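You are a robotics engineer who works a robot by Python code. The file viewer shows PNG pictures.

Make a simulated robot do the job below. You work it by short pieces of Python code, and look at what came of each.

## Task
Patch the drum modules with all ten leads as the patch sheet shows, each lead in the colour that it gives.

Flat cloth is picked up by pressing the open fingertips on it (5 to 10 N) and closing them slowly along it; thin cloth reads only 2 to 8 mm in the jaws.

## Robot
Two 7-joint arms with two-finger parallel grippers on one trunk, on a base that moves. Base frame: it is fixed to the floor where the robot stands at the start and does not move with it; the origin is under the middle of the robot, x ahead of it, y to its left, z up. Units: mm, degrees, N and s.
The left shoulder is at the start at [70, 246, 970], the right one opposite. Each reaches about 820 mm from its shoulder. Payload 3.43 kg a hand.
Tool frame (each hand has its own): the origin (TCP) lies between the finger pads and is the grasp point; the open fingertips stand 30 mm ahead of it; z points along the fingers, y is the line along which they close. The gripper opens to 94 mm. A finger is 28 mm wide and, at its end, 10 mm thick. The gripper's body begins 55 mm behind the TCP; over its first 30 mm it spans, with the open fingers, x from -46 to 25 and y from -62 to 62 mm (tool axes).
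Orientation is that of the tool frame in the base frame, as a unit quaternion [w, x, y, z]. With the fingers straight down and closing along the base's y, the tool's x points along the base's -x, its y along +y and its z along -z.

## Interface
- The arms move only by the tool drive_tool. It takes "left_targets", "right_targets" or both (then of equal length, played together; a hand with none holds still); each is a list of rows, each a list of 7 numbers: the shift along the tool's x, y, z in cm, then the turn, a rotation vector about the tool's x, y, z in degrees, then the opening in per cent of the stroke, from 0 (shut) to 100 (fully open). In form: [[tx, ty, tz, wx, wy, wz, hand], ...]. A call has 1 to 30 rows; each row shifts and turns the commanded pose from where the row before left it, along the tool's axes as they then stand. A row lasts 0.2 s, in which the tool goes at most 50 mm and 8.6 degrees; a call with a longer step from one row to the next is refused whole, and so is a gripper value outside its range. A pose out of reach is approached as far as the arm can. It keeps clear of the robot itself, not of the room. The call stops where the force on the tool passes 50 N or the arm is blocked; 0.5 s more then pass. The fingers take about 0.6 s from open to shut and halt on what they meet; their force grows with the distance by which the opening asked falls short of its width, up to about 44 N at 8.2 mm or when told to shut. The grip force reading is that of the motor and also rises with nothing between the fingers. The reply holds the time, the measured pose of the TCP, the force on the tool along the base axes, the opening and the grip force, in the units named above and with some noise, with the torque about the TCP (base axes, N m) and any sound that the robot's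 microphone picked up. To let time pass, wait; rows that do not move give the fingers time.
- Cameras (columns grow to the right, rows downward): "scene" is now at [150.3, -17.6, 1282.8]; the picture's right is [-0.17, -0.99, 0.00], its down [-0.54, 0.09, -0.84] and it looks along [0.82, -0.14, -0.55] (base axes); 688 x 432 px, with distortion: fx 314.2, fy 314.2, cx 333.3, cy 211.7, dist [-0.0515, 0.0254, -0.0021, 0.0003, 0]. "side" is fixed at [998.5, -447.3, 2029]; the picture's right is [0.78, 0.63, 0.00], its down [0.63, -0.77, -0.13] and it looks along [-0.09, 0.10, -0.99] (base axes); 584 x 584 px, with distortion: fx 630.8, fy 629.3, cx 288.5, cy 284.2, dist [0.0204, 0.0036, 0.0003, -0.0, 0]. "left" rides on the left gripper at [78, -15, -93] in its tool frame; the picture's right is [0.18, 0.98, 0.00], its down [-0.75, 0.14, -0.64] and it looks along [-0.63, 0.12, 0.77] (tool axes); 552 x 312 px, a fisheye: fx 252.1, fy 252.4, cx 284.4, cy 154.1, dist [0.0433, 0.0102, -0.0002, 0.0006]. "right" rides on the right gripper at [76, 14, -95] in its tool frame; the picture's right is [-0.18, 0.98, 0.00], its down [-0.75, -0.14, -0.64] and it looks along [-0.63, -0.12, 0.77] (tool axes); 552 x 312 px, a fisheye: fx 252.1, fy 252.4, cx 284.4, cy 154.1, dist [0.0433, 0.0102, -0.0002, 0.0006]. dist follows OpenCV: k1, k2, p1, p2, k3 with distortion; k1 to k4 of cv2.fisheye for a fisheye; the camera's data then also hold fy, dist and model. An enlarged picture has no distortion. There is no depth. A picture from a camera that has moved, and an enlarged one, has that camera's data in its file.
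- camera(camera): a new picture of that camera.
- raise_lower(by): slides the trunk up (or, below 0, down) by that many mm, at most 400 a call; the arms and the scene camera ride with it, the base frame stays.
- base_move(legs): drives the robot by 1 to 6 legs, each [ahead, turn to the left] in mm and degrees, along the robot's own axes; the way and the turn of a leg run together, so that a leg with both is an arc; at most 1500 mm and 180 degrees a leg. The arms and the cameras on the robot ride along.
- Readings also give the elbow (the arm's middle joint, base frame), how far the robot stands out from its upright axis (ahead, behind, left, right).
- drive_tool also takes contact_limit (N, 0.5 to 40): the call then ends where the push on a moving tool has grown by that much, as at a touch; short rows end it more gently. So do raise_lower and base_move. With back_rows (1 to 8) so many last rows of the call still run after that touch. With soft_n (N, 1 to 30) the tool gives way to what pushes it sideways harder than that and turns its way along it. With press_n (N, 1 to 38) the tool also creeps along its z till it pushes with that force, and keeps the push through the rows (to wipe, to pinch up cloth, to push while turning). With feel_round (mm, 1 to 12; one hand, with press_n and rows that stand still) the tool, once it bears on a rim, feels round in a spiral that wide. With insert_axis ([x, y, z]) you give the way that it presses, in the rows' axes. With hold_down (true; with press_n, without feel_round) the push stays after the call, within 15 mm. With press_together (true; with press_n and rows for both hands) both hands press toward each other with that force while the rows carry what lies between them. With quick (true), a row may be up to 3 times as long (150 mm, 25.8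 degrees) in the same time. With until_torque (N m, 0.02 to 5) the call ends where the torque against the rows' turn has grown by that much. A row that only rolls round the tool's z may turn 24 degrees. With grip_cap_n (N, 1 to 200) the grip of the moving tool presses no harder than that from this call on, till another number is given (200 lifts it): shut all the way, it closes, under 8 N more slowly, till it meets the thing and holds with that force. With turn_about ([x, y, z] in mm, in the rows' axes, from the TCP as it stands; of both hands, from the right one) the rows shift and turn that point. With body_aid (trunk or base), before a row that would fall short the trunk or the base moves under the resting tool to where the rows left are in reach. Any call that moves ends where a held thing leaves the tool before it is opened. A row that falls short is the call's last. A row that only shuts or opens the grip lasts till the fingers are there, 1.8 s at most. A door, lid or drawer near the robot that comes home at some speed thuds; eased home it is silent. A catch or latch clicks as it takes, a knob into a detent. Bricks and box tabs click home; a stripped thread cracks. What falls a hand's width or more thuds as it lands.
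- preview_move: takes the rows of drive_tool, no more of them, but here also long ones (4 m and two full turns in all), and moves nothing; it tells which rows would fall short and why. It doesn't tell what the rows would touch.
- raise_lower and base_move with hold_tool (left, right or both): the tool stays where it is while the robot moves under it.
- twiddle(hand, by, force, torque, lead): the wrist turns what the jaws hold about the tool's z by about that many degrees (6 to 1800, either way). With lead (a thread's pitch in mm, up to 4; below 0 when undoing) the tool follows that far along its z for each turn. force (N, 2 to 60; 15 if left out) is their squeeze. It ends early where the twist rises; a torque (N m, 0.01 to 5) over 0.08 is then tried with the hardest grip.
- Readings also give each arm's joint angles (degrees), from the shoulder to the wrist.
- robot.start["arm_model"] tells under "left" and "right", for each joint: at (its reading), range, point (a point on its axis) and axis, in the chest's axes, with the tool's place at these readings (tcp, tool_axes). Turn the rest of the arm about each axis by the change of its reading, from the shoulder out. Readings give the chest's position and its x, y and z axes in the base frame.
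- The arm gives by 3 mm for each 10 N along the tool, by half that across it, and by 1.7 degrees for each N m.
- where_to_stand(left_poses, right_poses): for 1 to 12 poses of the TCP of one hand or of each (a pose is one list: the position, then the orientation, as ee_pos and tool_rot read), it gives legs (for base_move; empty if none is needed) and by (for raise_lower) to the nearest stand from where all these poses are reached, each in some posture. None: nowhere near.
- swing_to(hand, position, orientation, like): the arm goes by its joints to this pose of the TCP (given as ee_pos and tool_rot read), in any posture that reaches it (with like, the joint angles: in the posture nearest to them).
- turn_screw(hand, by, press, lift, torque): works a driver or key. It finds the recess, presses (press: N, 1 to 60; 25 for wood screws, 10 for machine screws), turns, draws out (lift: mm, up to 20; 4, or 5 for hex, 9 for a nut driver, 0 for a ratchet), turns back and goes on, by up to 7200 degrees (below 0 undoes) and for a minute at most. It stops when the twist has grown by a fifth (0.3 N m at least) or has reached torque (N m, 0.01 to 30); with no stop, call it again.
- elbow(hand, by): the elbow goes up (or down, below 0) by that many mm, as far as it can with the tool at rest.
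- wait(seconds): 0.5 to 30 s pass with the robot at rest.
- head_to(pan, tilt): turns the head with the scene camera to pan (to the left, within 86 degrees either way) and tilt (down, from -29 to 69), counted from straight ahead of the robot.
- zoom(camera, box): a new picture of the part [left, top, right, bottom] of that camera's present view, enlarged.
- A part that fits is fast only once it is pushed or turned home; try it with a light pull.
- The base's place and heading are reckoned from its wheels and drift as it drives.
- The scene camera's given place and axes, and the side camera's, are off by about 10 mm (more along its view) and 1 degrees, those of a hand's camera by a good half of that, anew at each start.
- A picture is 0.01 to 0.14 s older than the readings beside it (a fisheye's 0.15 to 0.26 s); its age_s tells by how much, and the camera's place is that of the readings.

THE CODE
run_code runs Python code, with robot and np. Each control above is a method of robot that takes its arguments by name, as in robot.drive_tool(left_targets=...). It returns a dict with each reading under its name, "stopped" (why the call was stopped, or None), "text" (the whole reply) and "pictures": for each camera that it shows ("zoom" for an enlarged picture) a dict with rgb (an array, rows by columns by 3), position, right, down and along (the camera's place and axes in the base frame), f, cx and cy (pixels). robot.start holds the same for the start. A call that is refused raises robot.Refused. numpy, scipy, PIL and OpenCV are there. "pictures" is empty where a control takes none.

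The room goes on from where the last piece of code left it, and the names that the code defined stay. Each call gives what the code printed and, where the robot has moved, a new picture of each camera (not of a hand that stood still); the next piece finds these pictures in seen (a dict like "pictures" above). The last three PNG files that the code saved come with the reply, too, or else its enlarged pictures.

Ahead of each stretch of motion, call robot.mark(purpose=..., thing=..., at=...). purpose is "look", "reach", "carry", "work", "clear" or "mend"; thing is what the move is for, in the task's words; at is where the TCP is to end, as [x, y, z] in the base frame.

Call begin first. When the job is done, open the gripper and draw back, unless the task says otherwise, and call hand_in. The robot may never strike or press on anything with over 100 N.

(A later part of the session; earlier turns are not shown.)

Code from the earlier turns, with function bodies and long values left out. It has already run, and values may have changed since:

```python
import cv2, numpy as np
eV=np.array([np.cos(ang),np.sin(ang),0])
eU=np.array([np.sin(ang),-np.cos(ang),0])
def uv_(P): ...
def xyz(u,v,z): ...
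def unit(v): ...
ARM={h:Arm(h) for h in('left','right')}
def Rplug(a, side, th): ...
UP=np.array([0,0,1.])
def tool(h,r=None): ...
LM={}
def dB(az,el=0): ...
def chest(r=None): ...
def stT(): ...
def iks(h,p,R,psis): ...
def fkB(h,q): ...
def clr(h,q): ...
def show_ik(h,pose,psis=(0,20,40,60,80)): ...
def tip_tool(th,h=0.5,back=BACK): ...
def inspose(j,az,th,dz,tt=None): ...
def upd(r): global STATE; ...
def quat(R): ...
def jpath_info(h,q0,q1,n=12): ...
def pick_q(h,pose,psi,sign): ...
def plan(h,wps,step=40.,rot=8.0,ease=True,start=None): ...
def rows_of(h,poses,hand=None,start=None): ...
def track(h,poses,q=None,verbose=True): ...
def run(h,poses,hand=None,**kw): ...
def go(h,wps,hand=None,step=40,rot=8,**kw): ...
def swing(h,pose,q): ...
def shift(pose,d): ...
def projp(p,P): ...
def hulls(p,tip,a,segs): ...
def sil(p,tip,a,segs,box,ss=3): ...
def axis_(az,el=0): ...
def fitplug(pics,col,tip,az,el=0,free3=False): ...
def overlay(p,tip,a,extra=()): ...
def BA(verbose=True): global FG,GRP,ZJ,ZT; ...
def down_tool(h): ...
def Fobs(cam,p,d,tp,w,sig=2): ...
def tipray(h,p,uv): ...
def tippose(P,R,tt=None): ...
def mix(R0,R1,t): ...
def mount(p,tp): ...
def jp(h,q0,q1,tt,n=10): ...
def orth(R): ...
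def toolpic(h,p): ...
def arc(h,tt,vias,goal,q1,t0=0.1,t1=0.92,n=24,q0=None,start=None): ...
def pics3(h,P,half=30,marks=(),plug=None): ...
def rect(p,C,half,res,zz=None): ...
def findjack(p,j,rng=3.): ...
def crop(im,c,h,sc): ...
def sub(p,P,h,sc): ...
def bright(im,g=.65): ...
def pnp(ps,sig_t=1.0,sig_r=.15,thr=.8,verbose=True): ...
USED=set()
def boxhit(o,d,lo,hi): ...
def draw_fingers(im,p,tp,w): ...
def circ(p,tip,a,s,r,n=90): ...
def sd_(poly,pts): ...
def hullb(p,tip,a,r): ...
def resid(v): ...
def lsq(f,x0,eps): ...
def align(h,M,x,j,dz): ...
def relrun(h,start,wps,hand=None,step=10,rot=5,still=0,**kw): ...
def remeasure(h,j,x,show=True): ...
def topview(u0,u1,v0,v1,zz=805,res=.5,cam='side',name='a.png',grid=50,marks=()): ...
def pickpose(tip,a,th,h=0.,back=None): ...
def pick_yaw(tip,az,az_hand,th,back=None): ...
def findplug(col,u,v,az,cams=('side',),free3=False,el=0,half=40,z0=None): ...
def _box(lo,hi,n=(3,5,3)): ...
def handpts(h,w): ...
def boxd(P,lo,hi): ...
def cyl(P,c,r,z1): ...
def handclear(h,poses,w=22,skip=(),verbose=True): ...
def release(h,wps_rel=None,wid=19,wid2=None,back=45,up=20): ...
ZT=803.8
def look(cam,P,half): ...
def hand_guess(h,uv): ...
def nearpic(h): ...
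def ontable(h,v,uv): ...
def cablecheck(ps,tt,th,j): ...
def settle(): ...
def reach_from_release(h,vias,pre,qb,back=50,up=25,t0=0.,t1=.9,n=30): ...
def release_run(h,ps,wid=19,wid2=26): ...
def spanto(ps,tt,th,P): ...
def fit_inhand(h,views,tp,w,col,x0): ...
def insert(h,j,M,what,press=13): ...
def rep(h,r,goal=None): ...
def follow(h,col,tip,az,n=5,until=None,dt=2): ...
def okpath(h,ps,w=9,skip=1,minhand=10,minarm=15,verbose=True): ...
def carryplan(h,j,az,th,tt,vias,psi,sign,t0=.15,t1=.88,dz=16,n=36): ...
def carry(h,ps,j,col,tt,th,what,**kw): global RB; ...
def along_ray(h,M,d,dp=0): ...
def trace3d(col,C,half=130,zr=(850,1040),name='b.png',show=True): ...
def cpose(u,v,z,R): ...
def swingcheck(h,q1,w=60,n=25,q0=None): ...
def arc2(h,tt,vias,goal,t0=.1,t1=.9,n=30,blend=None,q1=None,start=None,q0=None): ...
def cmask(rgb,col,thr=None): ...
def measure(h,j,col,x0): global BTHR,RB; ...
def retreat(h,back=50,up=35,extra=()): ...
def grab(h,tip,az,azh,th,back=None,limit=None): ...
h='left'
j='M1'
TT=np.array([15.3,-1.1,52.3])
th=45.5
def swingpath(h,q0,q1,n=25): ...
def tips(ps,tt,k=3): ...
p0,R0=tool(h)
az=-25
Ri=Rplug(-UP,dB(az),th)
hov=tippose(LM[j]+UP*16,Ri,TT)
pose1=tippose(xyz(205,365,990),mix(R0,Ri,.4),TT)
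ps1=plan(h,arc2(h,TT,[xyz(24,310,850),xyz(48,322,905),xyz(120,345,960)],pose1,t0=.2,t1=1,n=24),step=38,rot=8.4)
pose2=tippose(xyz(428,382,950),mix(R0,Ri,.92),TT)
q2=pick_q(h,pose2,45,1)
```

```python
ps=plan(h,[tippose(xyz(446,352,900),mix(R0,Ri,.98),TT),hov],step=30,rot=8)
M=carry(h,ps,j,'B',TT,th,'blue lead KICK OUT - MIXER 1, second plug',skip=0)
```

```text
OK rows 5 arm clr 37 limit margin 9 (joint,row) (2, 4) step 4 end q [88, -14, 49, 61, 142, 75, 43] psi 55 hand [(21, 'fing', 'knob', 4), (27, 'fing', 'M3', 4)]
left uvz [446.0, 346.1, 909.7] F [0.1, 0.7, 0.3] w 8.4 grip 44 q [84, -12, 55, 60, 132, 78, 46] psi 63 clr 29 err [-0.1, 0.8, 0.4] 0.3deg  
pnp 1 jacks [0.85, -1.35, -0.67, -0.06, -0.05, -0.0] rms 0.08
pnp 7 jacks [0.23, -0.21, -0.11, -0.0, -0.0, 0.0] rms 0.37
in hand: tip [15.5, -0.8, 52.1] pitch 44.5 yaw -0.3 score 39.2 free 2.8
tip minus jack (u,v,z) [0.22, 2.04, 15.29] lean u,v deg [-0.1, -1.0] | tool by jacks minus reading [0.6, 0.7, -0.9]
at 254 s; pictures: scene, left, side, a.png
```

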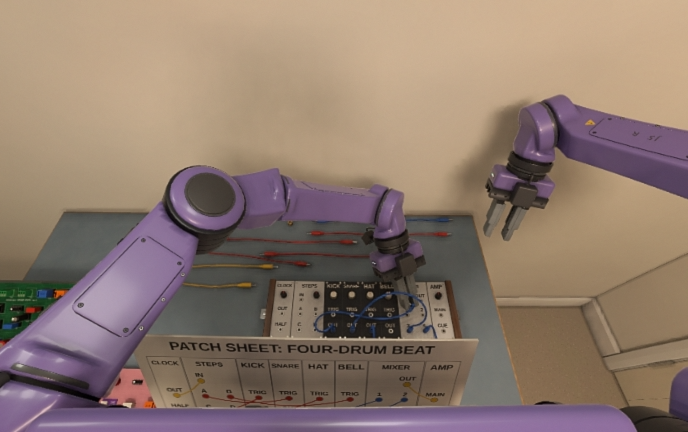

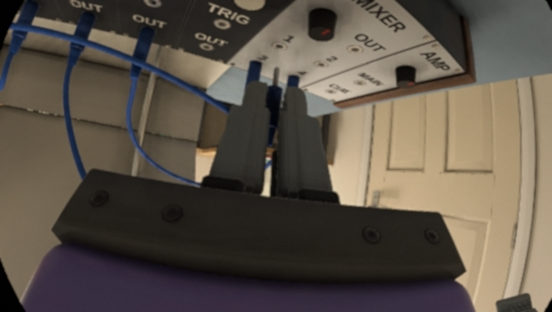

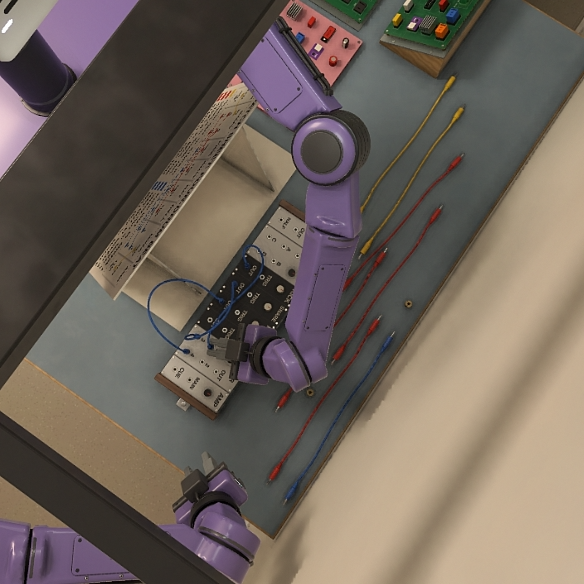

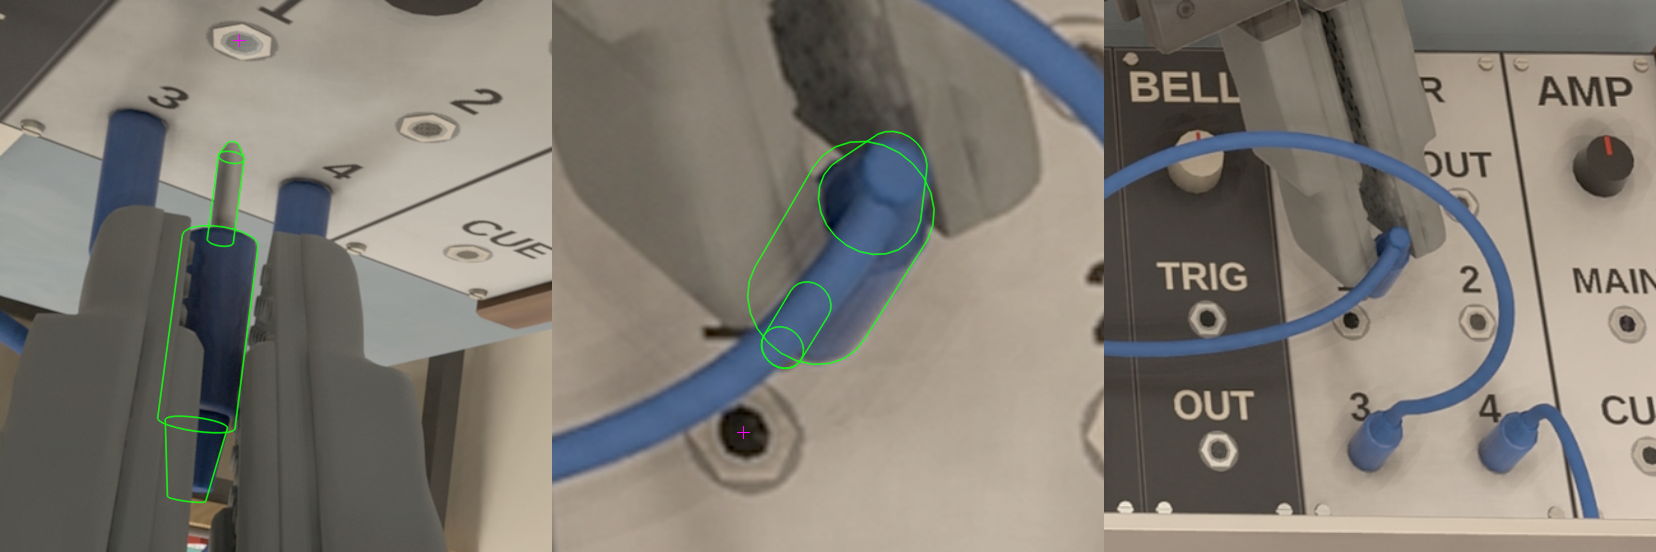

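```python
M2=insert(h,j,M,'blue plug into MIXER 1');print(USED)
```

```text
left uvz [444.0, 343.4, 898.1] F [0.4, -0.3, 0.2] w 8.4 grip 44 q [83, -12, 54, 61, 132, 75, 47] psi 64 clr 27  
tip minus jack [-1.19, 1.44, 5.0] lean [-0.1, 0.2] | by jacks minus reading [1.2, 2.0, 0.8]
left uvz [445.2, 342.3, 894.9] F [1.3, -0.7, 1.7] w 8.4 grip 44 q [82, -12, 54, 60, 132, 76, 46] psi 64 clr 25  
left uvz [444.8, 344.9, 878.1] F [0.4, -0.5, 0.8] w 8.4 grip 44 q [79, -12, 54, 56, 131, 77, 44] psi 66 clr 16 ['the left tool went since the first touch: [1.7, 1.4, -14.2]', 'heard: snap', 'stopped in row 3 (left hand): it sank and bears again, or is held from two sides; the commanded pose is now th'] STOPPED
262.0
tip minus jack [0.53, -1.33, -14.15] lean [1.0, -2.0] | by jacks minus reading [0.7, -0.6, 0.5]
{'M3', 'M4', 'SO', 'KO', 'M1', 'HO'}
at 262 s; pictures: scene, left, side, a.png
```

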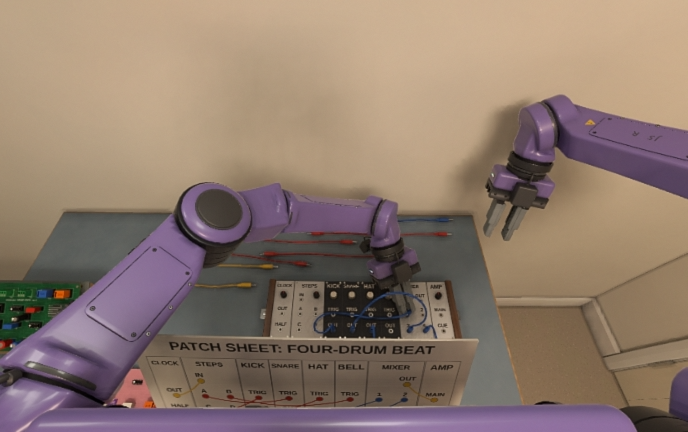

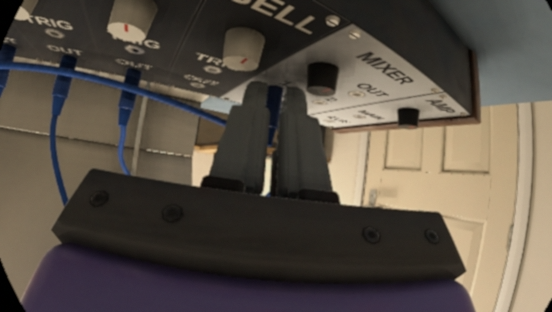

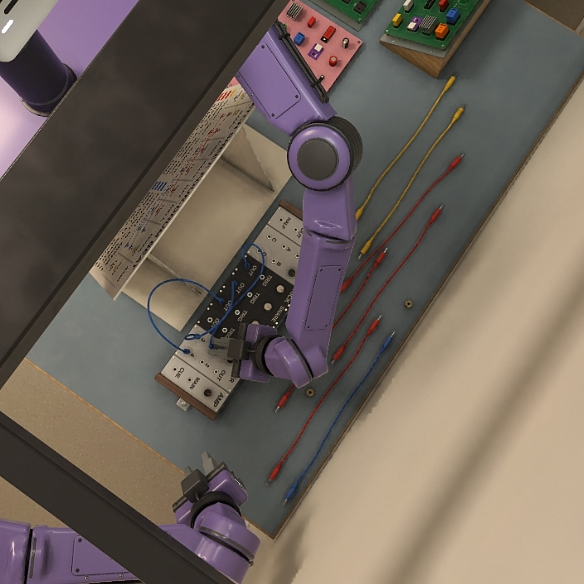

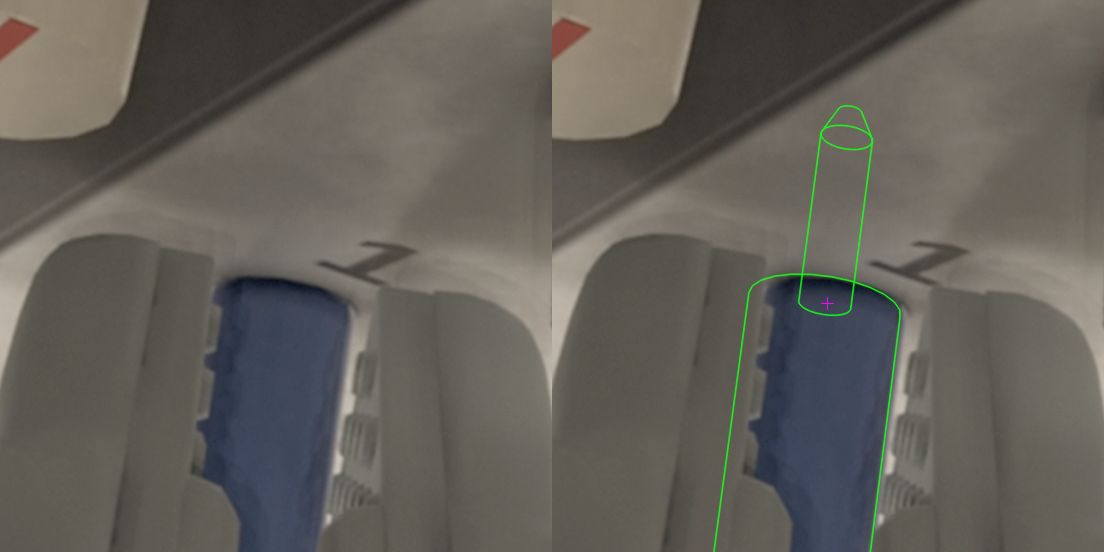

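```python
tipA,azA,_=findplug('R',-36,528,-90);print(uv_(tipA).round(1),azA)
th=30
pk=pickpose(tipA,dB(azA),th,0,19.5);pre=shift(pk,UP*30)
show_ik('left',pk,(20,40,50,60,70));handclear('left',[pk],24)
print('right at R2r');pk2=pickpose(xyz(354,520,ZT),dB(90),30,0,19.5);show_ik('right',pk2,(20,40,50,60,70))
print('left at R2r');show_ik('left',pk2,(20,40,50,60,70))
for hh,jj,azs in(('left','C',(0,-20)),('left','KT',(0,-20)),('right','KT',(0,20))):
    for a_ in azs:
        print(hh,jj,a_);ip=inspose(jj,a_,30,-14);show_ik(hh,ip,(40,60));handclear(hh,[ip],9)
print(ARM['left'].lim,ARM['right'].lim)
```

```text
plug R tip [-36.9, 528.3, 803.8] az -89.2 el 0.0 misfit 0.027
[-36.9 528.3 803.8] -89.2027463100973
  psi 20 [82, -7, 15, 53, -53, -95, 0] clear 23
  psi 20 [82, -7, 15, 53, 70, 95, 123] clear 23
  psi 40 [78, 2, 33, 53, -66, -106, 5] clear 13
  psi 40 [78, 2, 33, 53, 47, 106, 118] clear 13
  psi 50 [75, 6, 42, 53, -72, -111, 7] clear 6
  psi 50 [75, 6, 42, 53, 35, 111, 114] clear 6
  psi 60 [72, 9, 51, 53, -79, -117, 8] clear -1
  psi 60 [72, 9, 51, 53, 23, 117, 110] clear -1
  psi 70 [68, 12, 61, 53, -85, -122, 9] clear -8
  psi 70 [68, 12, 61, 53, 11, 122, 104] clear -8
hand clearance (mm, part, thing, row): [(15, 'body', 'table', 0)]
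right at R2r
left at R2r
  psi 20 [84, -1, 16, 59, 80, -59, 50] clear 29
  psi 20 [84, -1, 16, 59, -131, 59, -161] clear 29
  psi 40 [80, 8, 33, 59, 55, -50, 55] clear 20
  psi 40 [80, 8, 33, 59, -152, 50, -151] clear 20
  psi 50 [77, 13, 43, 59, 41, -47, 60] clear 16
  psi 50 [77, 13, 43, 59, -164, 47, -145] clear 16
  psi 60 [73, 16, 52, 59, 26, -45, 66] clear 12
  psi 70 [68, 19, 62, 59, 11, -44, 73] clear 8
left C 0
  psi 40 [107, 6, 34, 103, -23, -56, -116] clear 80
  psi 40 [107, 6, 34, 103, 127, 56, 35] clear 80
  psi 60 [96, 19, 48, 103, -40, -69, -99] clear 64
  psi 60 [96, 19, 48, 103, 102, 69, 43] clear 64
hand clearance (mm, part, thing, row): [(1, 'fing', 'case', 0)]
left C -20
  psi 40 [108, 13, 31, 108, -22, -45, -108] clear 84
  psi 40 [108, 13, 31, 108, 134, 45, 48] clear 84
  psi 60 [97, 26, 45, 108, -43, -58, -90] clear 71
  psi 60 [97, 26, 45, 108, 106, 58, 59] clear 71
hand clearance (mm, part, thing, row): [(1, 'fing', 'case', 0)]
left KT 0
  psi 40 [102, -5, 38, 87, -13, -64, -115] clear 72
  psi 40 [102, -5, 38, 87, 132, 64, 31] clear 72
  psi 60 [92, 6, 51, 87, -31, -74, -100] clear 49
  psi 60 [92, 6, 51, 87, 108, 74, 39] clear 49
hand clearance (mm, part, thing, row): [(1, 'fing', 'case', 0), (7, 'fing', 'knob', 0), (25, 'fing', 'KO', 0)]
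left KT -20
  psi 40 [104, 1, 36, 94, -13, -51, -107] clear 75
  psi 40 [104, 1, 36, 94, 140, 51, 46] clear 75
  psi 60 [94, 13, 50, 94, -34, -61, -89] clear 56
  psi 60 [94, 13, 50, 94, 113, 61, 57] clear 56
hand clearance (mm, part, thing, row): [(1, 'fing', 'case', 0), (3, 'fing', 'knob', 0), (22, 'fing', 'KO', 0)]
right KT 0
  psi 40 [103, -4, 37, 88, -13, -62, -113] clear 83
  psi 40 [103, -4, 37, 88, 133, 62, 33] clear 83
  psi 60 [92, 6, 51, 88, -31, -73, -98] clear 76
  psi 60 [92, 6, 51, 88, 108, 73, 41] clear 76
hand clearance (mm, part, thing, row): [(1, 'fing', 'case', 0), (7, 'fing', 'knob', 0), (25, 'fing', 'KO', 0)]
right KT 20
  psi 40 [105, 2, 36, 95, -13, -50, -106] clear 91
  psi 40 [105, 2, 36, 95, 141, 50, 48] clear 91
  psi 60 [94, 13, 50, 95, -34, -60, -88] clear 86
  psi 60 [94, 13, 50, 95, 114, 60, 60] clear 86
hand clearance (mm, part, thing, row): [(1, 'fing', 'case', 0), (4, 'fing', 'knob', 0), (22, 'fing', 'KO', 0)]
[[ -66.  170.]
 [ -23.  147.]
 [-147.  147.]
 [   2.  144.]
 [-164.  164.]
 [-164.  164.]
 [-172.  172.]] [[ -66.  170.]
 [ -23.  147.]
 [-147.  147.]
 [   2.  144.]
 [-164.  164.]
 [-164.  164.]
 [-172.  172.]]
at 262 s; pictures: a.png
```

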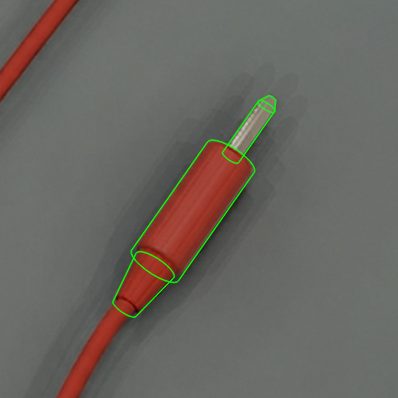

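```python
def bestq(h,pose,psis=range(-10,91,10)):
    out={}
    for ps_,q in iks(h,*pose,list(psis)):
        if q[0]<=0 or abs(q[2])>110: continue
        L=ARM[h].lim;m=np.minimum(q-L[:,0],L[:,1]-q).min();c=clr(h,q);key=('+' if q[5]>0 else '-')+('n' if q[5]>0 and q[4]<-60 else '')
        s=min(c,m*3,60)
        if key not in out or s>out[key][0]: out[key]=(s,ps_,q.round().astype(int).tolist(),round(c),round(m))
    return out
P_={'R1r':(238,457,100),'R1l':(-152,505,-90),'R2l':(-36,528,-90),'R2r':(354,523,90),'R3l':(99,486,-90),'R3r':(491,488,90),'R4l':(218,550,-90),'R4r':(610,551,90),'B2l':(230,590,-65),'B2r':(622,597,65),'Y1r':(104,402,90),'Y2r':(151,451,90),'free_l':(0,490,-70),'free_r':(560,520,55)}
for nm,(u,v,a_) in P_.items():
    for hh in('left','right'):
        for th_ in(30,42):
            o=bestq(hh,pickpose(xyz(u,v,ZT),dB(a_),th_,0,19.5))
            if o: print(nm,hh,th_,' | '.join('%s psi%d %s c%d m%d'%(k,*x[1:]) for k,x in sorted(o.items())))
```

```text
R1r left 30 + psi90 [51, 39, 92, 69, 123, 65, -127] c36 m41 | +n psi30 [85, 20, 25, 69, -162, 64, -164] c36 m2 | - psi60 [72, 34, 55, 69, 13, -58, 68] c36 m57
R1r left 42 + psi70 [72, 38, 63, 78, 137, 48, -117] c55 m27 | +n psi20 [95, 12, 15, 78, -151, 52, -161] c60 m11 | - psi0 [97, -1, 0, 78, 82, -63, 40] c61 m22
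R1l left 30 + psi30 [85, 14, 25, 66, 50, 93, 127] c36 m37 | - psi-10 [88, -8, -8, 66, -48, -68, -8] c36 m15
R1l left 42 + psi10 [95, 8, 8, 74, 79, 66, 135] c57 m31 | - psi10 [95, 8, 8, 74, -65, -66, -9] c57 m31
R2l left 30 + psi10 [82, -12, 7, 52, 82, 90, 124] c25 m11 | - psi10 [82, -12, 7, 52, -45, -90, -3] c25 m11
R2l left 42 + psi10 [91, -7, 9, 64, 91, 74, 129] c47 m16 | - psi10 [91, -7, 9, 64, -47, -74, -9] c47 m16
R2r left 30 + psi80 [63, 20, 72, 58, 153, 46, -123] c4 m11 | +n psi20 [84, -1, 16, 58, -132, 59, -161] c28 m11 | - psi0 [85, -11, -1, 58, 103, -69, 51] c31 m12
R2r left 42 + psi70 [73, 18, 61, 64, 149, 36, -105] c16 m15 | +n psi20 [90, -4, 17, 64, -135, 45, -148] c44 m19 | - psi20 [90, -4, 17, 64, 68, -45, 55] c44 m19
R3l left 30 + psi30 [76, -20, 20, 45, 68, 111, 119] c7 m3 | - psi30 [76, -20, 20, 45, -41, -111, 11] c7 m3
R3l left 42 + psi40 [85, -10, 32, 61, 66, 100, 129] c30 m13 | - psi40 [85, -10, 32, 61, -52, -100, 11] c30 m13
R3l right 30 + psi90 [60, 6, 74, 56, 151, 30, -109] c27 m13 | +n psi30 [81, -13, 22, 56, -119, 43, -157] c29 m10 | - psi30 [81, -13, 22, 56, 83, -43, 46] c29 m10
R3l right 42 + psi70 [73, 0, 57, 59, 153, 23, -89] c30 m11 | +n psi40 [84, -11, 32, 59, -146, 26, -128] c37 m12 | - psi40 [84, -11, 32, 59, 48, -26, 65] c37 m12
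R3r left 30 + psi90 [60, 4, 74, 53, 149, 33, -110] c-41 m15 | +n psi30 [80, -14, 22, 53, -124, 45, -154] c19 m9 | - psi30 [80, -14, 22, 53, 80, -45, 49] c19 m9
R3r left 42 + psi70 [73, -1, 57, 57, 153, 26, -92] c-4 m11 | +n psi40 [83, -12, 32, 57, -150, 28, -126] c27 m11 | - psi40 [83, -12, 32, 57, 45, -28, 68] c27 m11
R3r right 30 + psi30 [77, -19, 21, 45, 68, 111, 120] c11 m4 | - psi30 [77, -19, 21, 45, -39, -112, 13] c11 m4
R3r right 42 + psi40 [85, -8, 32, 62, 67, 100, 130] c42 m15 | - psi40 [85, -8, 32, 62, -51, -100, 12] c42 m15
R4l right 30 + psi90 [58, 16, 83, 49, 141, 49, -118] c34 m23 | +n psi30 [79, 1, 25, 49, -143, 56, -151] c34 m21 | - psi30 [79, 1, 25, 49, 67, -56, 59] c34 m24
R4l right 42 + psi90 [62, 17, 82, 56, 120, 44, -94] c34 m40 | +n psi30 [85, -1, 25, 56, -151, 42, -136] c34 m13 | - psi10 [88, -10, 8, 56, 78, -50, 61] c34 m13
R4r right 30 + psi70 [66, 6, 61, 43, 13, 122, 102] c33 m29 | - psi70 [66, 6, 61, 43, -83, -122, 6] c33 m29
R4r right 42 + psi70 [72, 16, 62, 57, 24, 112, 110] c33 m39 | - psi90 [62, 19, 83, 57, -95, -122, 3] c33 m42
B2l right 30 + psi90 [57, 24, 80, 67, 160, 12, -104] c36 m4 | +n psi70 [69, 20, 60, 67, -136, 16, -153] c36 m19 | - psi60 [74, 17, 50, 67, 71, -21, 26] c36 m40
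B2l right 42 + psi90 [62, 22, 80, 68, 94, 19, -38] c36 m45 | +n psi50 [83, 10, 41, 68, -126, 10, -141] c36 m31 | - psi50 [83, 10, 41, 68, 59, -10, 45] c36 m33
B2r right 30 + psi70 [69, 19, 60, 65, 1, 109, 104] c35 m42 | - psi90 [58, 23, 81, 65, -123, -115, -12] c35 m41
B2r right 42 + psi90 [60, 29, 83, 71, -6, 106, 93] c29 m52 | - psi90 [60, 29, 83, 71, -118, -106, -20] c29 m46
Y1r left 30 + psi80 [34, 63, 105, 83, 126, 64, -134] c36 m38 | +n psi-10 [93, 18, -8, 83, -136, 83, 163] c36 m9 | - psi70 [50, 63, 84, 83, -8, -60, 73] c36 m61
Y1r left 42 + psi60 [77, 62, 54, 93, 144, 44, -127] c71 m20 | +n psi-10 [101, 13, -10, 93, -128, 68, 168] c71 m4 | - psi-10 [101, 13, -10, 93, 89, -68, 25] c71 m36
Y2r left 30 + psi90 [38, 53, 107, 77, 120, 64, -127] c36 m40 | +n psi-10 [91, 9, -8, 77, -130, 84, 169] c36 m3 | - psi70 [60, 53, 74, 77, -3, -57, 73] c36 m67
Y2r left 42 + psi70 [68, 54, 68, 86, 134, 46, -117] c71 m30 | +n psi20 [98, 26, 12, 86, -149, 49, -166] c71 m6 | - psi-10 [99, 5, -9, 86, 94, -69, 33] c65 m28
free_l left 30 + psi30 [89, -4, 22, 82, 47, 95, 138] c36 m19 | - psi20 [91, -10, 15, 82, -71, -87, 13] c36 m13
free_l left 42 + psi30 [96, 2, 23, 89, 53, 81, 141] c57 m25 | - psi30 [96, 2, 23, 89, -81, -81, 7] c57 m25
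free_l right 30 + psi90 [59, -10, 66, 51, -45, 4, 119] c-21 m13 | +n psi50 [73, -22, 34, 51, -67, 20, 170] c1 m1 | - psi50 [73, -22, 34, 51, 123, -20, 0] c1 m1
free_l right 42 + psi60 [74, -21, 45, 49, 73, 4, 32] c1 m2 | - psi60 [74, -21, 45, 49, -105, -4, -146] c1 m2
free_r left 30 + psi50 [76, -21, 34, 58, -31, 29, 138] c5 m2 | - psi50 [76, -21, 34, 58, 164, -29, -27] c5 m0
free_r left 42 + psi60 [75, -19, 45, 56, 19, 17, 88] c4 m4 | - psi60 [75, -19, 45, 56, -152, -17, -83] c4 m4
free_r right 30 + psi30 [90, -4, 21, 87, 37, 93, 139] c36 m19 | - psi90 [59, 26, 71, 87, -116, -129, 5] c36 m35
free_r right 42 + psi30 [96, 1, 23, 93, 44, 78, 141] c71 m24 | - psi30 [96, 1, 23, 93, -92, -78, 5] c71 m24
at 262 s; pictures: none, as the robot has not moved
```

```python
h='left'
tipA,azA,_=findplug('R',238,457,100,cams=('side','scene'));print(uv_(tipA).round(1),azA)
th=35;BK=20.5
pk=pickpose(tipA,dB(azA),th,0,BK);pre=shift(pk,UP*28)
show_ik(h,pk,(50,60,70,80));handclear(h,[pk],24)
psr=retreat(h,back=55,up=45);qr=track(h,psr,verbose=False);handclear(h,psr,18,skip=('M1',))
for psi,dz in((70,60),(70,90),(75,60)):
    via=shift(pk,UP*dz);q2=pick_q(h,via,psi,1);print(q2.round());swingcheck(h,q2,24,q0=qr)
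ps=reach_from_release(h,[xyz(380,430,990),xyz(270,465,950)],pre,pick_q(h,pre,70,1));okpath(h,ps,24,skip=3);track(h,ps)
```

```text
plug R tip [237.8, 455.8, 803.8] az 97.1 el 0.0 misfit 0.056
[237.8 455.8 803.8] 97.05618808054865
  psi 50 [82, 32, 42, 77, 22, -48, 61] clear 51
  psi 60 [76, 37, 53, 77, 7, -48, 69] clear 51
  psi 60 [76, 37, 53, 77, 162, 48, -136] clear 51
  psi 70 [69, 40, 65, 77, -7, -50, 78] clear 51
  psi 70 [69, 40, 65, 77, 147, 50, -128] clear 51
  psi 80 [60, 42, 78, 77, -20, -53, 87] clear 51
  psi 80 [60, 42, 78, 77, 132, 53, -121] clear 51
hand clearance (mm, part, thing, row): [(17, 'body', 'case', 0), (23, 'body', 'table', 0)]
rows 4 worst clearance 19 max joint step 4
hand clearance (mm, part, thing, row): [(3, 'fing', 'knob', 0), (12, 'fing', 'case', 0), (30, 'fing', 'M3', 0)]
[  78.   45.   62.   87.  145.   48. -120.]
swing: arm clr 35 hand [(21, 'cam', 'wall', 12)] tcp [[427, 381, 961], [393, 405, 947], [356, 425, 934], [317, 440, 921], [276, 452, 909], [232, 459, 898], [187, 462, 889]]
[  83.   48.   61.   92.  144.   48. -116.]
swing: arm clr 39 hand [(20, 'cam', 'wall', 12)] tcp [[427, 381, 961], [390, 406, 950], [351, 426, 941], [311, 441, 933], [270, 452, 926], [229, 459, 922], [187, 462, 919]]
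[  73.   47.   69.   87.  137.   50. -116.]
swing: arm clr 32 hand [(23, 'cam', 'wall', 13)] tcp [[427, 381, 961], [395, 403, 947], [359, 422, 934], [321, 437, 921], [279, 449, 909], [235, 458, 898], [187, 462, 889]]
rows 3 worst clearance 20 max joint step 4
OK rows 22 arm clr 22 limit margin 11 (joint,row) (2, 0) step 10 end q [57, 46, 86, 82, 122, 55, -114] psi 87 hand [(10, 'cam', 'wall', 8), (27, 'wrist', 'wall', 4)]
   ([439, 356, 894], 64, [81, -12, 54, 56, 132, 79, 43], 2, 22)
   ([411, 404, 971], 66, [89, -2, 61, 63, 131, 84, 28], 8, 41)
   ([384, 428, 990], 70, [89, 7, 65, 68, 131, 81, 5], 8, 42)
   ([351, 443, 985], 75, [86, 16, 68, 74, 130, 75, -18], 8, 42)
   ([311, 457, 971], 79, [82, 26, 72, 79, 128, 69, -42], 8, 45)
   ([272, 465, 951], 84, [76, 35, 77, 84, 124, 63, -66], 8, 52)
   ([234, 467, 921], 87, [68, 43, 82, 87, 122, 57, -91], 9, 61)
   ([187, 462, 857], 87, [57, 46, 86, 82, 122, 55, -114], 3, 64)
   ([187, 462, 857], 87, [57, 46, 86, 82, 122, 55, -114], 3, 64)
rows 22 worst clearance 22 max joint step 10
at 262 s; pictures: a.png
```

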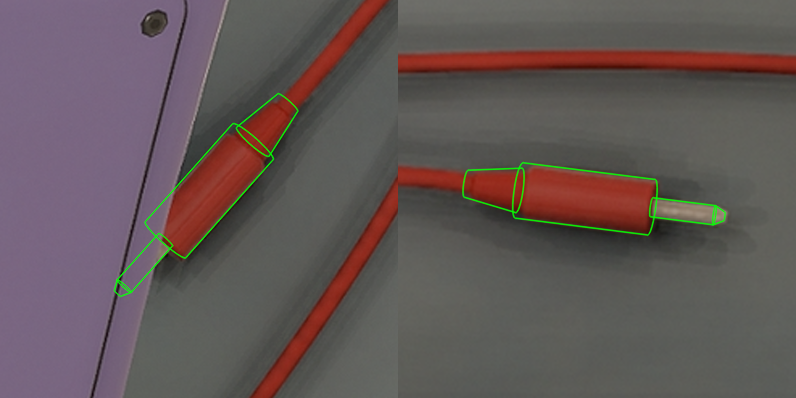

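```python
via=shift(pk,UP*75-eV*18-eU*5);q2=pick_q(h,via,68,1);print(q2.round());swingcheck(h,q2,24,q0=qr)
robot.mark(purpose='clear',thing='blue plug in MIXER 1',at=psr[-1][0].round().tolist())
r=release_run(h,psr)
if not r['stopped']:
    robot.mark(purpose='reach',thing='red lead for C - KICK TRIG, first plug',at=pk[0].round().tolist())
    swingcheck(h,q2,24);r=swing(h,via,q2)
    r=go(h,[shift(pk,UP*24)],hand=26,step=30);settle()
    tipB,azB,_=findplug('R',*uv_(tipA)[:2],azA,cams=(h,));print(uv_(tipB).round(1),azB)
```

```text
[  83.   49.   58.   94.  147.   45. -119.]
swing: arm clr 39 hand [(27, 'cam', 'wall', 12)] tcp [[427, 381, 961], [388, 405, 947], [347, 423, 935], [306, 435, 924], [264, 442, 915], [223, 445, 909], [182, 444, 904]]
left uvz [426.6, 378.0, 962.1] F [0.2, 0.4, -0.1] w 24.9 grip 0 q [90, -7, 58, 63, 131, 84, 44] psi 63 clr 42 err [-0.6, -3.0, 1.4] 0.4deg  
swing: arm clr 39 hand [(28, 'cam', 'wall', 12)] tcp [[427, 379, 962], [388, 403, 948], [348, 421, 936], [307, 434, 926], [265, 442, 917], [223, 445, 910], [182, 444, 905]]
left uvz [181.6, 444.3, 903.8] F [0.4, -1.0, 0.0] w 24.9 grip 0 q [84, 49, 58, 94, 148, 45, -119] psi 68 clr 81 err [-0.5, 0.2, -0.4] 0.1deg  
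left uvz [186.6, 460.7, 853.8] F [0.4, -0.2, 0.4] w 24.9 grip 0 q [71, 43, 66, 82, 144, 49, -123] psi 72 clr 64 err [-0.6, -1.4, 0.6] 0.3deg  
plug R tip [239.1, 453.8, 803.8] az 97.3 el 0.0 misfit 0.029
[239.1 453.8 803.8] 97.32057352950613
at 269 s; pictures: scene, left, side, a.png
```

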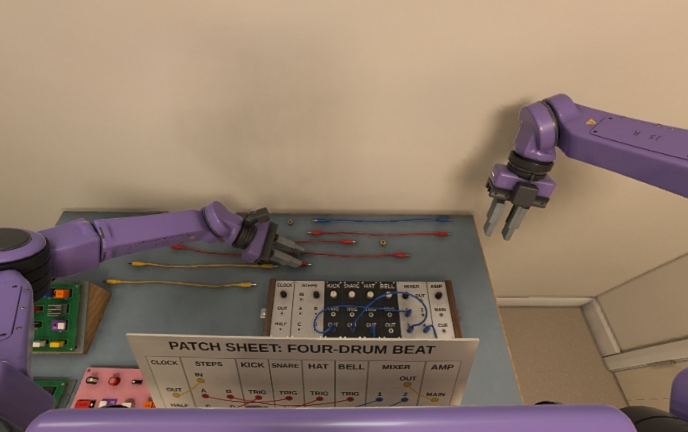

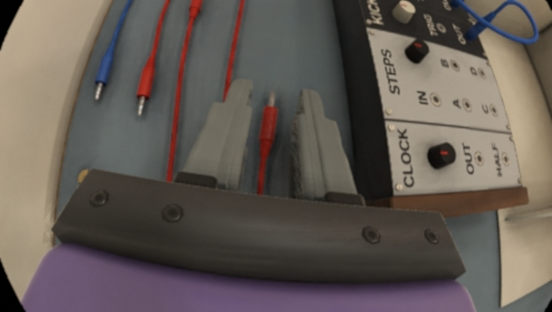

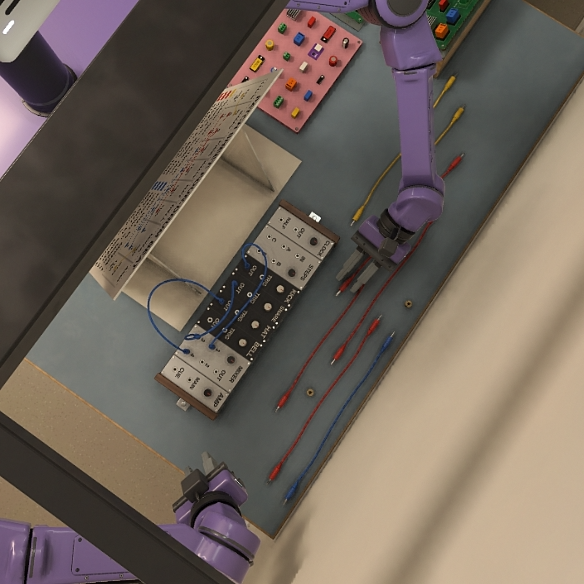

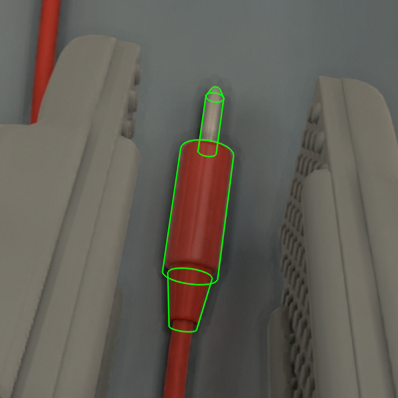

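```python
TT=grab(h,tipB,azB,azB,th,back=BK);print(TT)
Q=trace3d('B',xyz(390,300,900),half=130,zr=(850,1040),name='b.png')
```

```text
hand clearance (mm, part, thing, row): [(16, 'body', 'case', 0), (23, 'body', 'table', 0), (30, 'fing', 'case', 0)]
left uvz [189.5, 462.3, 830.4] F [-0.5, 0.1, -0.7] w 24.9 grip 0 q [68, 40, 67, 77, 144, 50, -126] psi 72 clr 53  
left uvz [189.7, 462.2, 827.8] F [-0.2, 0.8, 0.9] w 8.2 grip 44 q [68, 40, 67, 77, 144, 50, -127] psi 72 clr 51  
corner [204.9 458.2 800.4] grip 44.0
[ 9.88414728  0.         55.39286335]
at 272 s; pictures: scene, left, side, b.png, a.png
```

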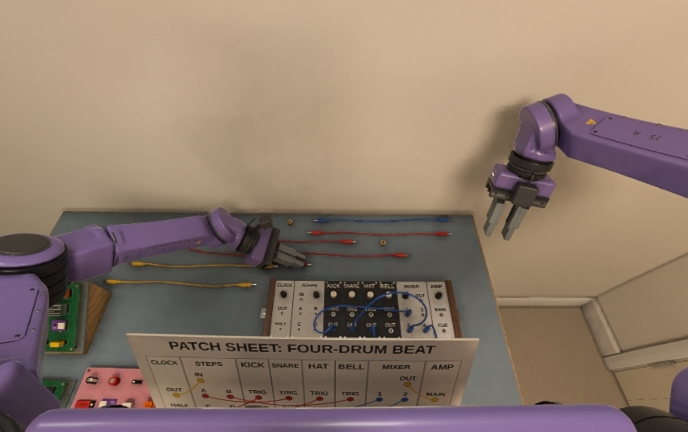

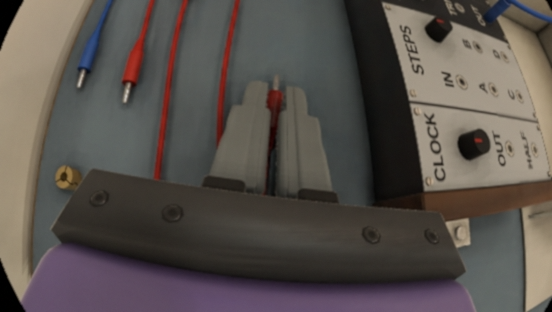

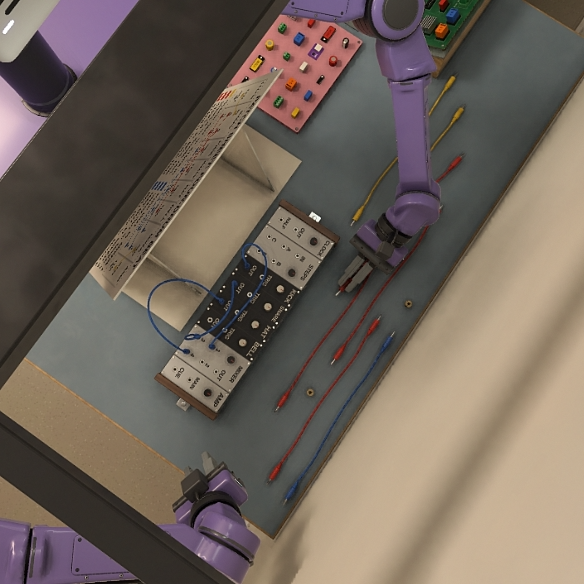

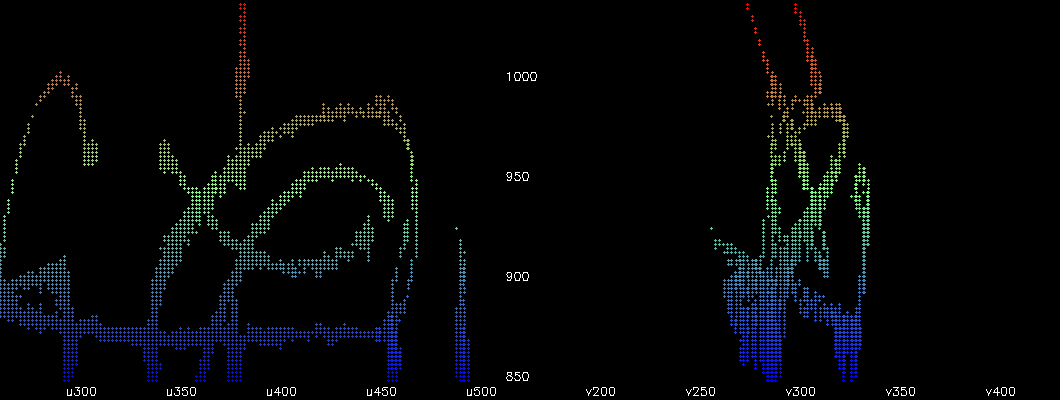

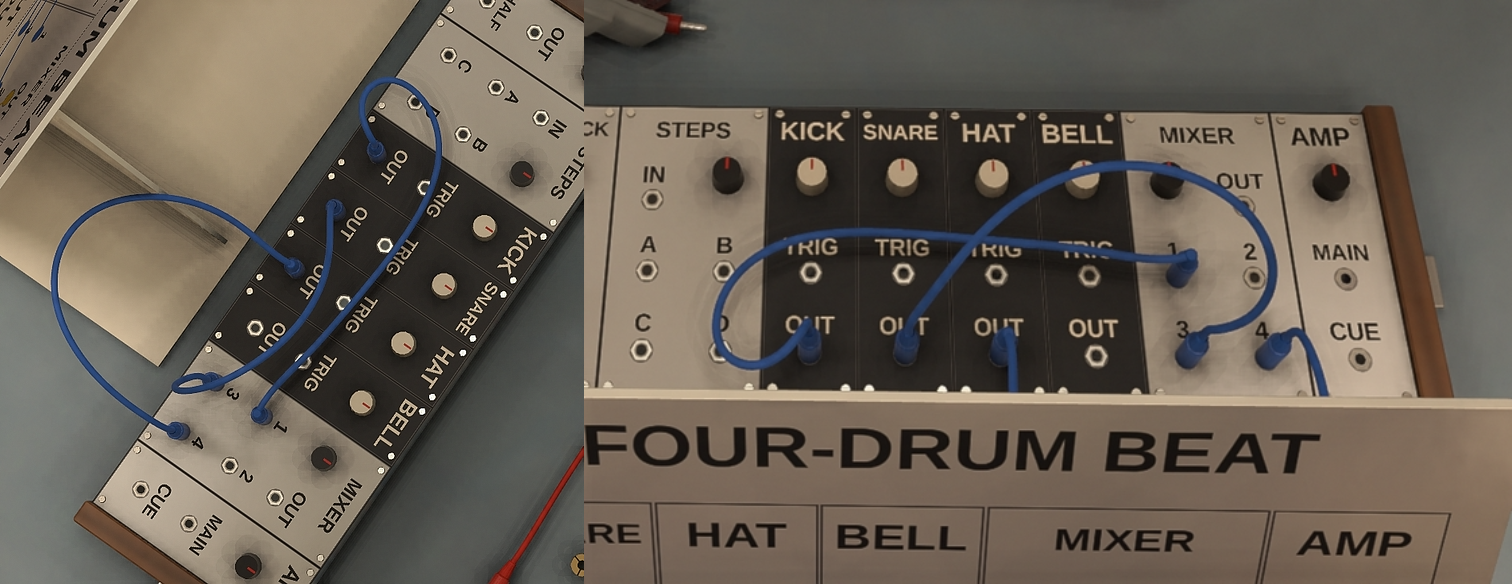

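```python
j='C';az=-10
p0,R0=tool(h);Ri=Rplug(-UP,dB(az),th);hov=tippose(LM[j]+UP*13,Ri,TT)
for yw,pt in((10,50),(25,55),(40,55)):
    a1=dB(azB-yw,-pt);s1=np.cross(np.cross(a1,UP),a1);s1=unit(s1)
    R1=Rplug(a1,s1,th);pose1=tippose(xyz(275,482,965),R1,TT)
    ps1=plan(h,arc2(h,TT,[xyz(243,458,835),xyz(256,472,900)],pose1,t0=.1,t1=1,n=16),step=36,rot=8.4);print(yw,pt);okpath(h,ps1,skip=2);q1=track(h,ps1,verbose=False);spanto(ps1,TT,th,xyz(80,490,804))
    ps2=plan(h,arc2(h,TT,[xyz(255,410,935),xyz(232,335,892)],hov,t0=0,t1=.9,n=20,start=pose1,q0=q1),step=36,rot=8.4,start=pose1);track(h,ps2+[shift(hov,-UP*27)],q=q1);handclear(h,ps2,9);spanto(ps2,TT,th,xyz(80,490,804))
```

```text
10 50
OK rows 8 arm clr 60 limit margin 21 (joint,row) (5, 0) step 17 end q [128, 4, 37, 96, 126, 51, -50] psi 31 hand []
rows 8 worst clearance 60 max joint step 17
cable span [117, 128, 145, 165, 187, 211, 241, 257, 257]
   ([258, 469, 1015], 30, [129, 3, 37, 98, 128, 51, -46], 4, 108)
   ([253, 437, 1002], 27, [129, 0, 35, 100, 131, 54, -32], 6, 108)
   ([249, 415, 990], 24, [129, -3, 33, 100, 138, 57, -22], 5, 108)
   ([244, 395, 977], 22, [127, -4, 31, 100, 143, 60, -12], 5, 107)
   ([237, 376, 962], 22, [124, -4, 29, 99, 147, 62, -2], 5, 104)
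   ([229, 354, 945], 22, [121, -3, 27, 100, 152, 62, 8], 5, 100)
   ([220, 324, 920], 22, [118, -2, 24, 103, 159, 57, 18], 5, 96)
   ([218, 309, 883], 22, [112, -4, 22, 102, 160, 52, 19], 5, 89)
   ([218, 309, 883], 22, [112, -4, 22, 102, 160, 52, 19], 5, 89)
rows 15 worst clearance 89 max joint step 7
hand clearance (mm, part, thing, row): [(29, 'fing', 'case', 13)]
cable span [254, 250, 248, 248, 249, 250, 250, 252, 253, 254, 257, 259, 264, 269, 269]
25 55
OK rows 9 arm clr 60 limit margin 16 (joint,row) (2, 8) step 18 end q [133, -7, 31, 94, 140, 51, -41] psi 18 hand []
rows 9 worst clearance 60 max joint step 18
cable span [117, 127, 141, 158, 177, 197, 219, 246, 263, 263]
   ([263, 466, 1016], 16, [134, -8, 30, 96, 142, 51, -38], 3, 111)
   ([256, 434, 1001], 13, [134, -11, 29, 98, 148, 54, -29], 4, 111)
   ([251, 411, 988], 12, [132, -13, 27, 98, 153, 58, -20], 5, 110)
   ([243, 390, 973], 12, [130, -12, 25, 98, 157, 61, -11], 4, 108)
   ([235, 368, 956], 12, [126, -12, 23, 99, 162, 62, -3], 4, 106)
   ([226, 343, 935], 16, [122, -7, 22, 101, 163, 60, 9], 7, 101)
   ([218, 309, 910], 19, [118, -5, 22, 105, 164, 54, 16], 3, 96)
   ([218, 309, 883], 21, [113, -5, 22, 102, 162, 52, 17], 5, 90)
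rows 14 worst clearance 90 max joint step 7
hand clearance (mm, part, thing, row): [(29, 'fing', 'case', 12)]
cable span [259, 256, 254, 254, 254, 254, 254, 255, 255, 257, 260, 265, 269, 269]
40 55
OK rows 10 arm clr 61 limit margin 15 (joint,row) (2, 9) step 18 end q [134, -8, 30, 95, 143, 50, -27] psi 16 hand []
rows 10 worst clearance 61 max joint step 18
cable span [117, 126, 138, 153, 169, 186, 205, 225, 249, 265, 265]
   ([263, 462, 1015], 16, [134, -8, 30, 97, 143, 51, -23], 4, 111)
   ([255, 426, 998], 15, [133, -10, 29, 99, 148, 54, -14], 5, 110)
   ([247, 400, 981], 15, [130, -10, 27, 99, 152, 58, -6], 4, 109)
   ([237, 374, 962], 15, [127, -9, 25, 99, 158, 60, 1], 4, 107)
   ([227, 345, 938], 16, [122, -7, 23, 101, 162, 60, 9], 5, 101)
   ([218, 309, 910], 19, [118, -5, 22, 105, 164, 54, 16], 3, 96)
   ([218, 309, 883], 21, [113, -5, 22, 102, 162, 52, 17], 5, 90)
rows 12 worst clearance 90 max joint step 6
hand clearance (mm, part, thing, row): [(29, 'fing', 'case', 10)]
cable span [262, 258, 257, 256, 256, 256, 256, 257, 259, 264, 269, 269]
at 272 s; pictures: none, as the robot has not moved
```

```python
a1=dB(azB-15,-48);s1=unit(np.cross(np.cross(a1,UP),a1));R1=Rplug(a1,s1,th);pose1=tippose(xyz(278,484,958),R1,TT)
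ps1=plan(h,arc2(h,TT,[xyz(243,458,835),xyz(258,474,898)],pose1,t0=.1,t1=1,n=16),step=30,rot=7)
if okpath(h,ps1,skip=2):
    robot.mark(purpose='carry',thing='red lead C - KICK TRIG, first plug',at=(hov[0]-UP*27).round().tolist())
    r=run(h,ps1)
    im=topview(-150,300,380,600,res=.5,name='a.png');im=topview(-150,300,380,600,res=.5,cam='scene',name='b.png')
```

```text
OK rows 9 arm clr 60 limit margin 21 (joint,row) (5, 0) step 16 end q [127, 5, 37, 97, 128, 48, -44] psi 31 hand []
left uvz [260.6, 481.9, 1014.7] F [0.1, 0.1, -0.2] w 8.4 grip 44 q [127, 5, 37, 97, 127, 48, -45] psi 32 clr 104 err [-1.0, 0.1, 2.9] 0.2deg
at 276 s; pictures: scene, left, side, a.png, b.png
```

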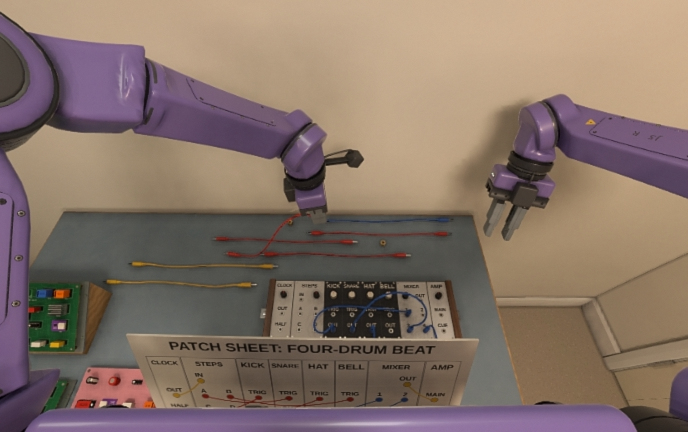

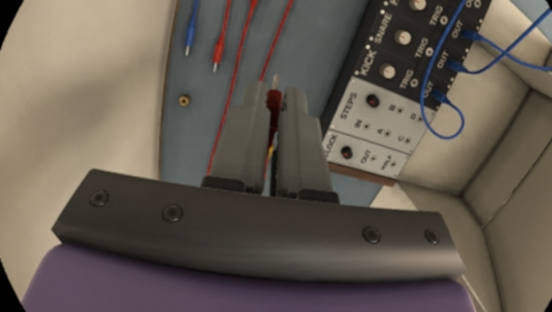

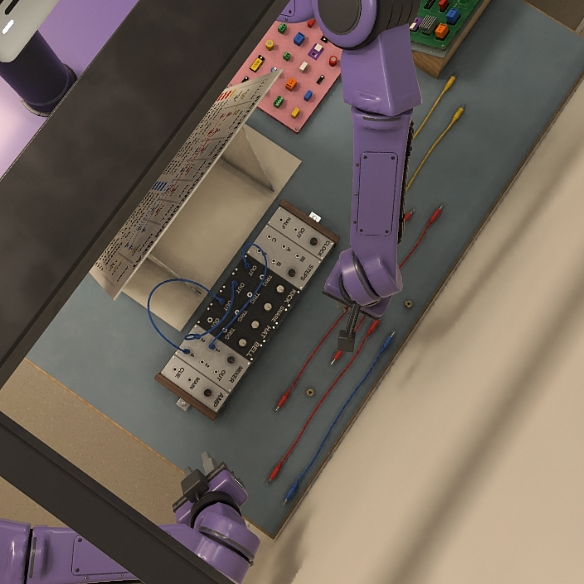

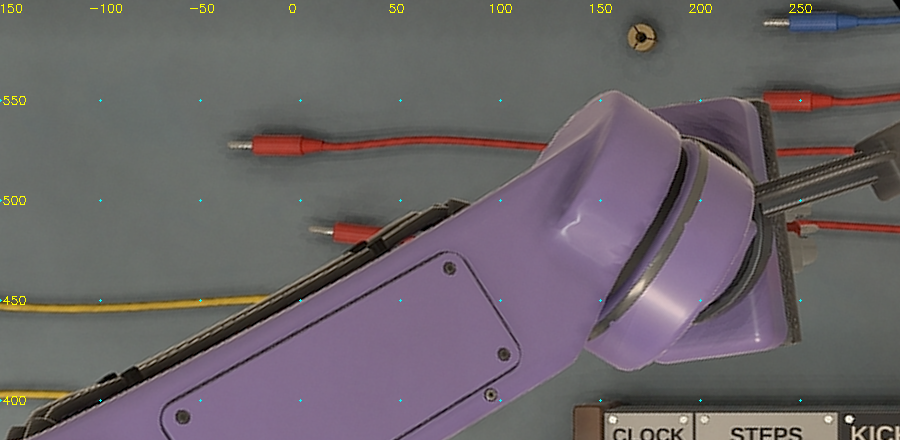

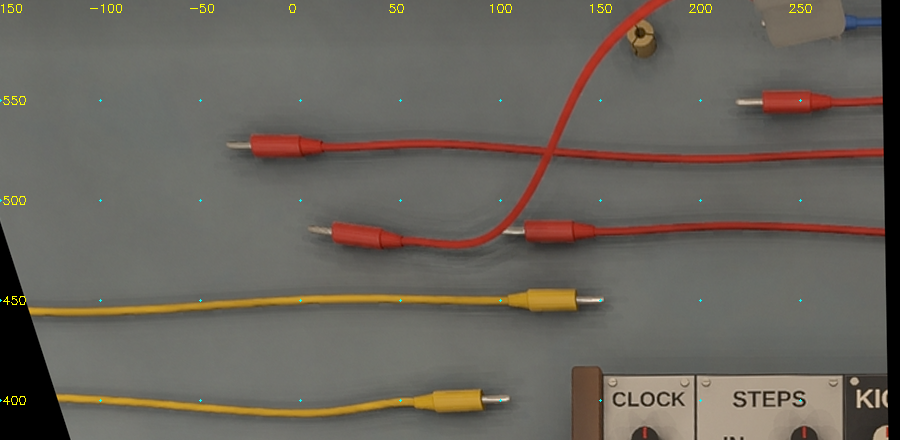

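```python
az=0;Ri=Rplug(-UP,dB(az),th);hov=tippose(LM[j]+UP*13,Ri,TT)
ps=plan(h,arc2(h,TT,[xyz(303,484,958),xyz(288,425,932),xyz(243,340,892)],hov,t0=.1,t1=.9,n=24),step=34,rot=8);spanto(ps,TT,th,xyz(80,482,804));track(h,ps+[shift(hov,-UP*27)])
M=carry(h,ps,j,'R',TT,th,'red lead C - KICK TRIG, first plug',skip=0)
```

```text
cable span [264, 269, 265, 262, 261, 260, 259, 257, 256, 255, 255, 256, 260, 263, 263]
   ([277, 482, 1014], 32, [126, 3, 38, 95, 128, 49, -44], 2, 103)
   ([286, 461, 1002], 29, [126, -3, 37, 93, 131, 54, -32], 7, 106)
   ([281, 428, 988], 26, [126, -6, 36, 95, 135, 58, -21], 5, 106)
   ([272, 406, 975], 23, [125, -8, 33, 94, 141, 61, -13], 4, 105)
   ([258, 383, 962], 23, [123, -8, 31, 95, 144, 65, -4], 5, 102)
   ([243, 359, 945], 23, [120, -7, 29, 96, 148, 66, 5], 5, 99)
   ([227, 323, 919], 23, [117, -6, 26, 100, 153, 62, 14], 4, 95)
   ([222, 310, 883], 23, [112, -7, 24, 99, 154, 57, 15], 5, 87)
   ([222, 310, 883], 23, [112, -7, 24, 99, 154, 57, 15], 5, 87)
rows 15 worst clearance 87 max joint step 7
OK rows 14 arm clr 94 limit margin 10 (joint,row) (5, 13) step 7 end q [116, -6, 25, 102, 154, 59, 15] psi 23 hand [(29, 'fing', 'case', 13)]
left uvz [222.8, 309.0, 906.6] F [0.9, -0.2, 0.1] w 8.4 grip 45 q [112, 2, 31, 102, 139, 61, 24] psi 34 clr 88 err [0.6, -0.8, -3.2] 0.3deg  
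pnp 10 jacks [0.32, -0.87, -2.38, -0.03, -0.03, -0.04] rms 0.45
pnp 5 jacks [0.31, -0.12, 0.24, -0.0, -0.0, 0.0] rms 0.59
in hand: tip [9.2, 0.2, 56.4] pitch 35.0 yaw 0.3 score 44.5 free 4.9
tip minus jack (u,v,z) [1.02, 0.2, 9.8] lean u,v deg [0.3, 0.3] | tool by jacks minus reading [0.4, 1.6, 0.3]
at 280 s; pictures: scene, left, side, a.png
```

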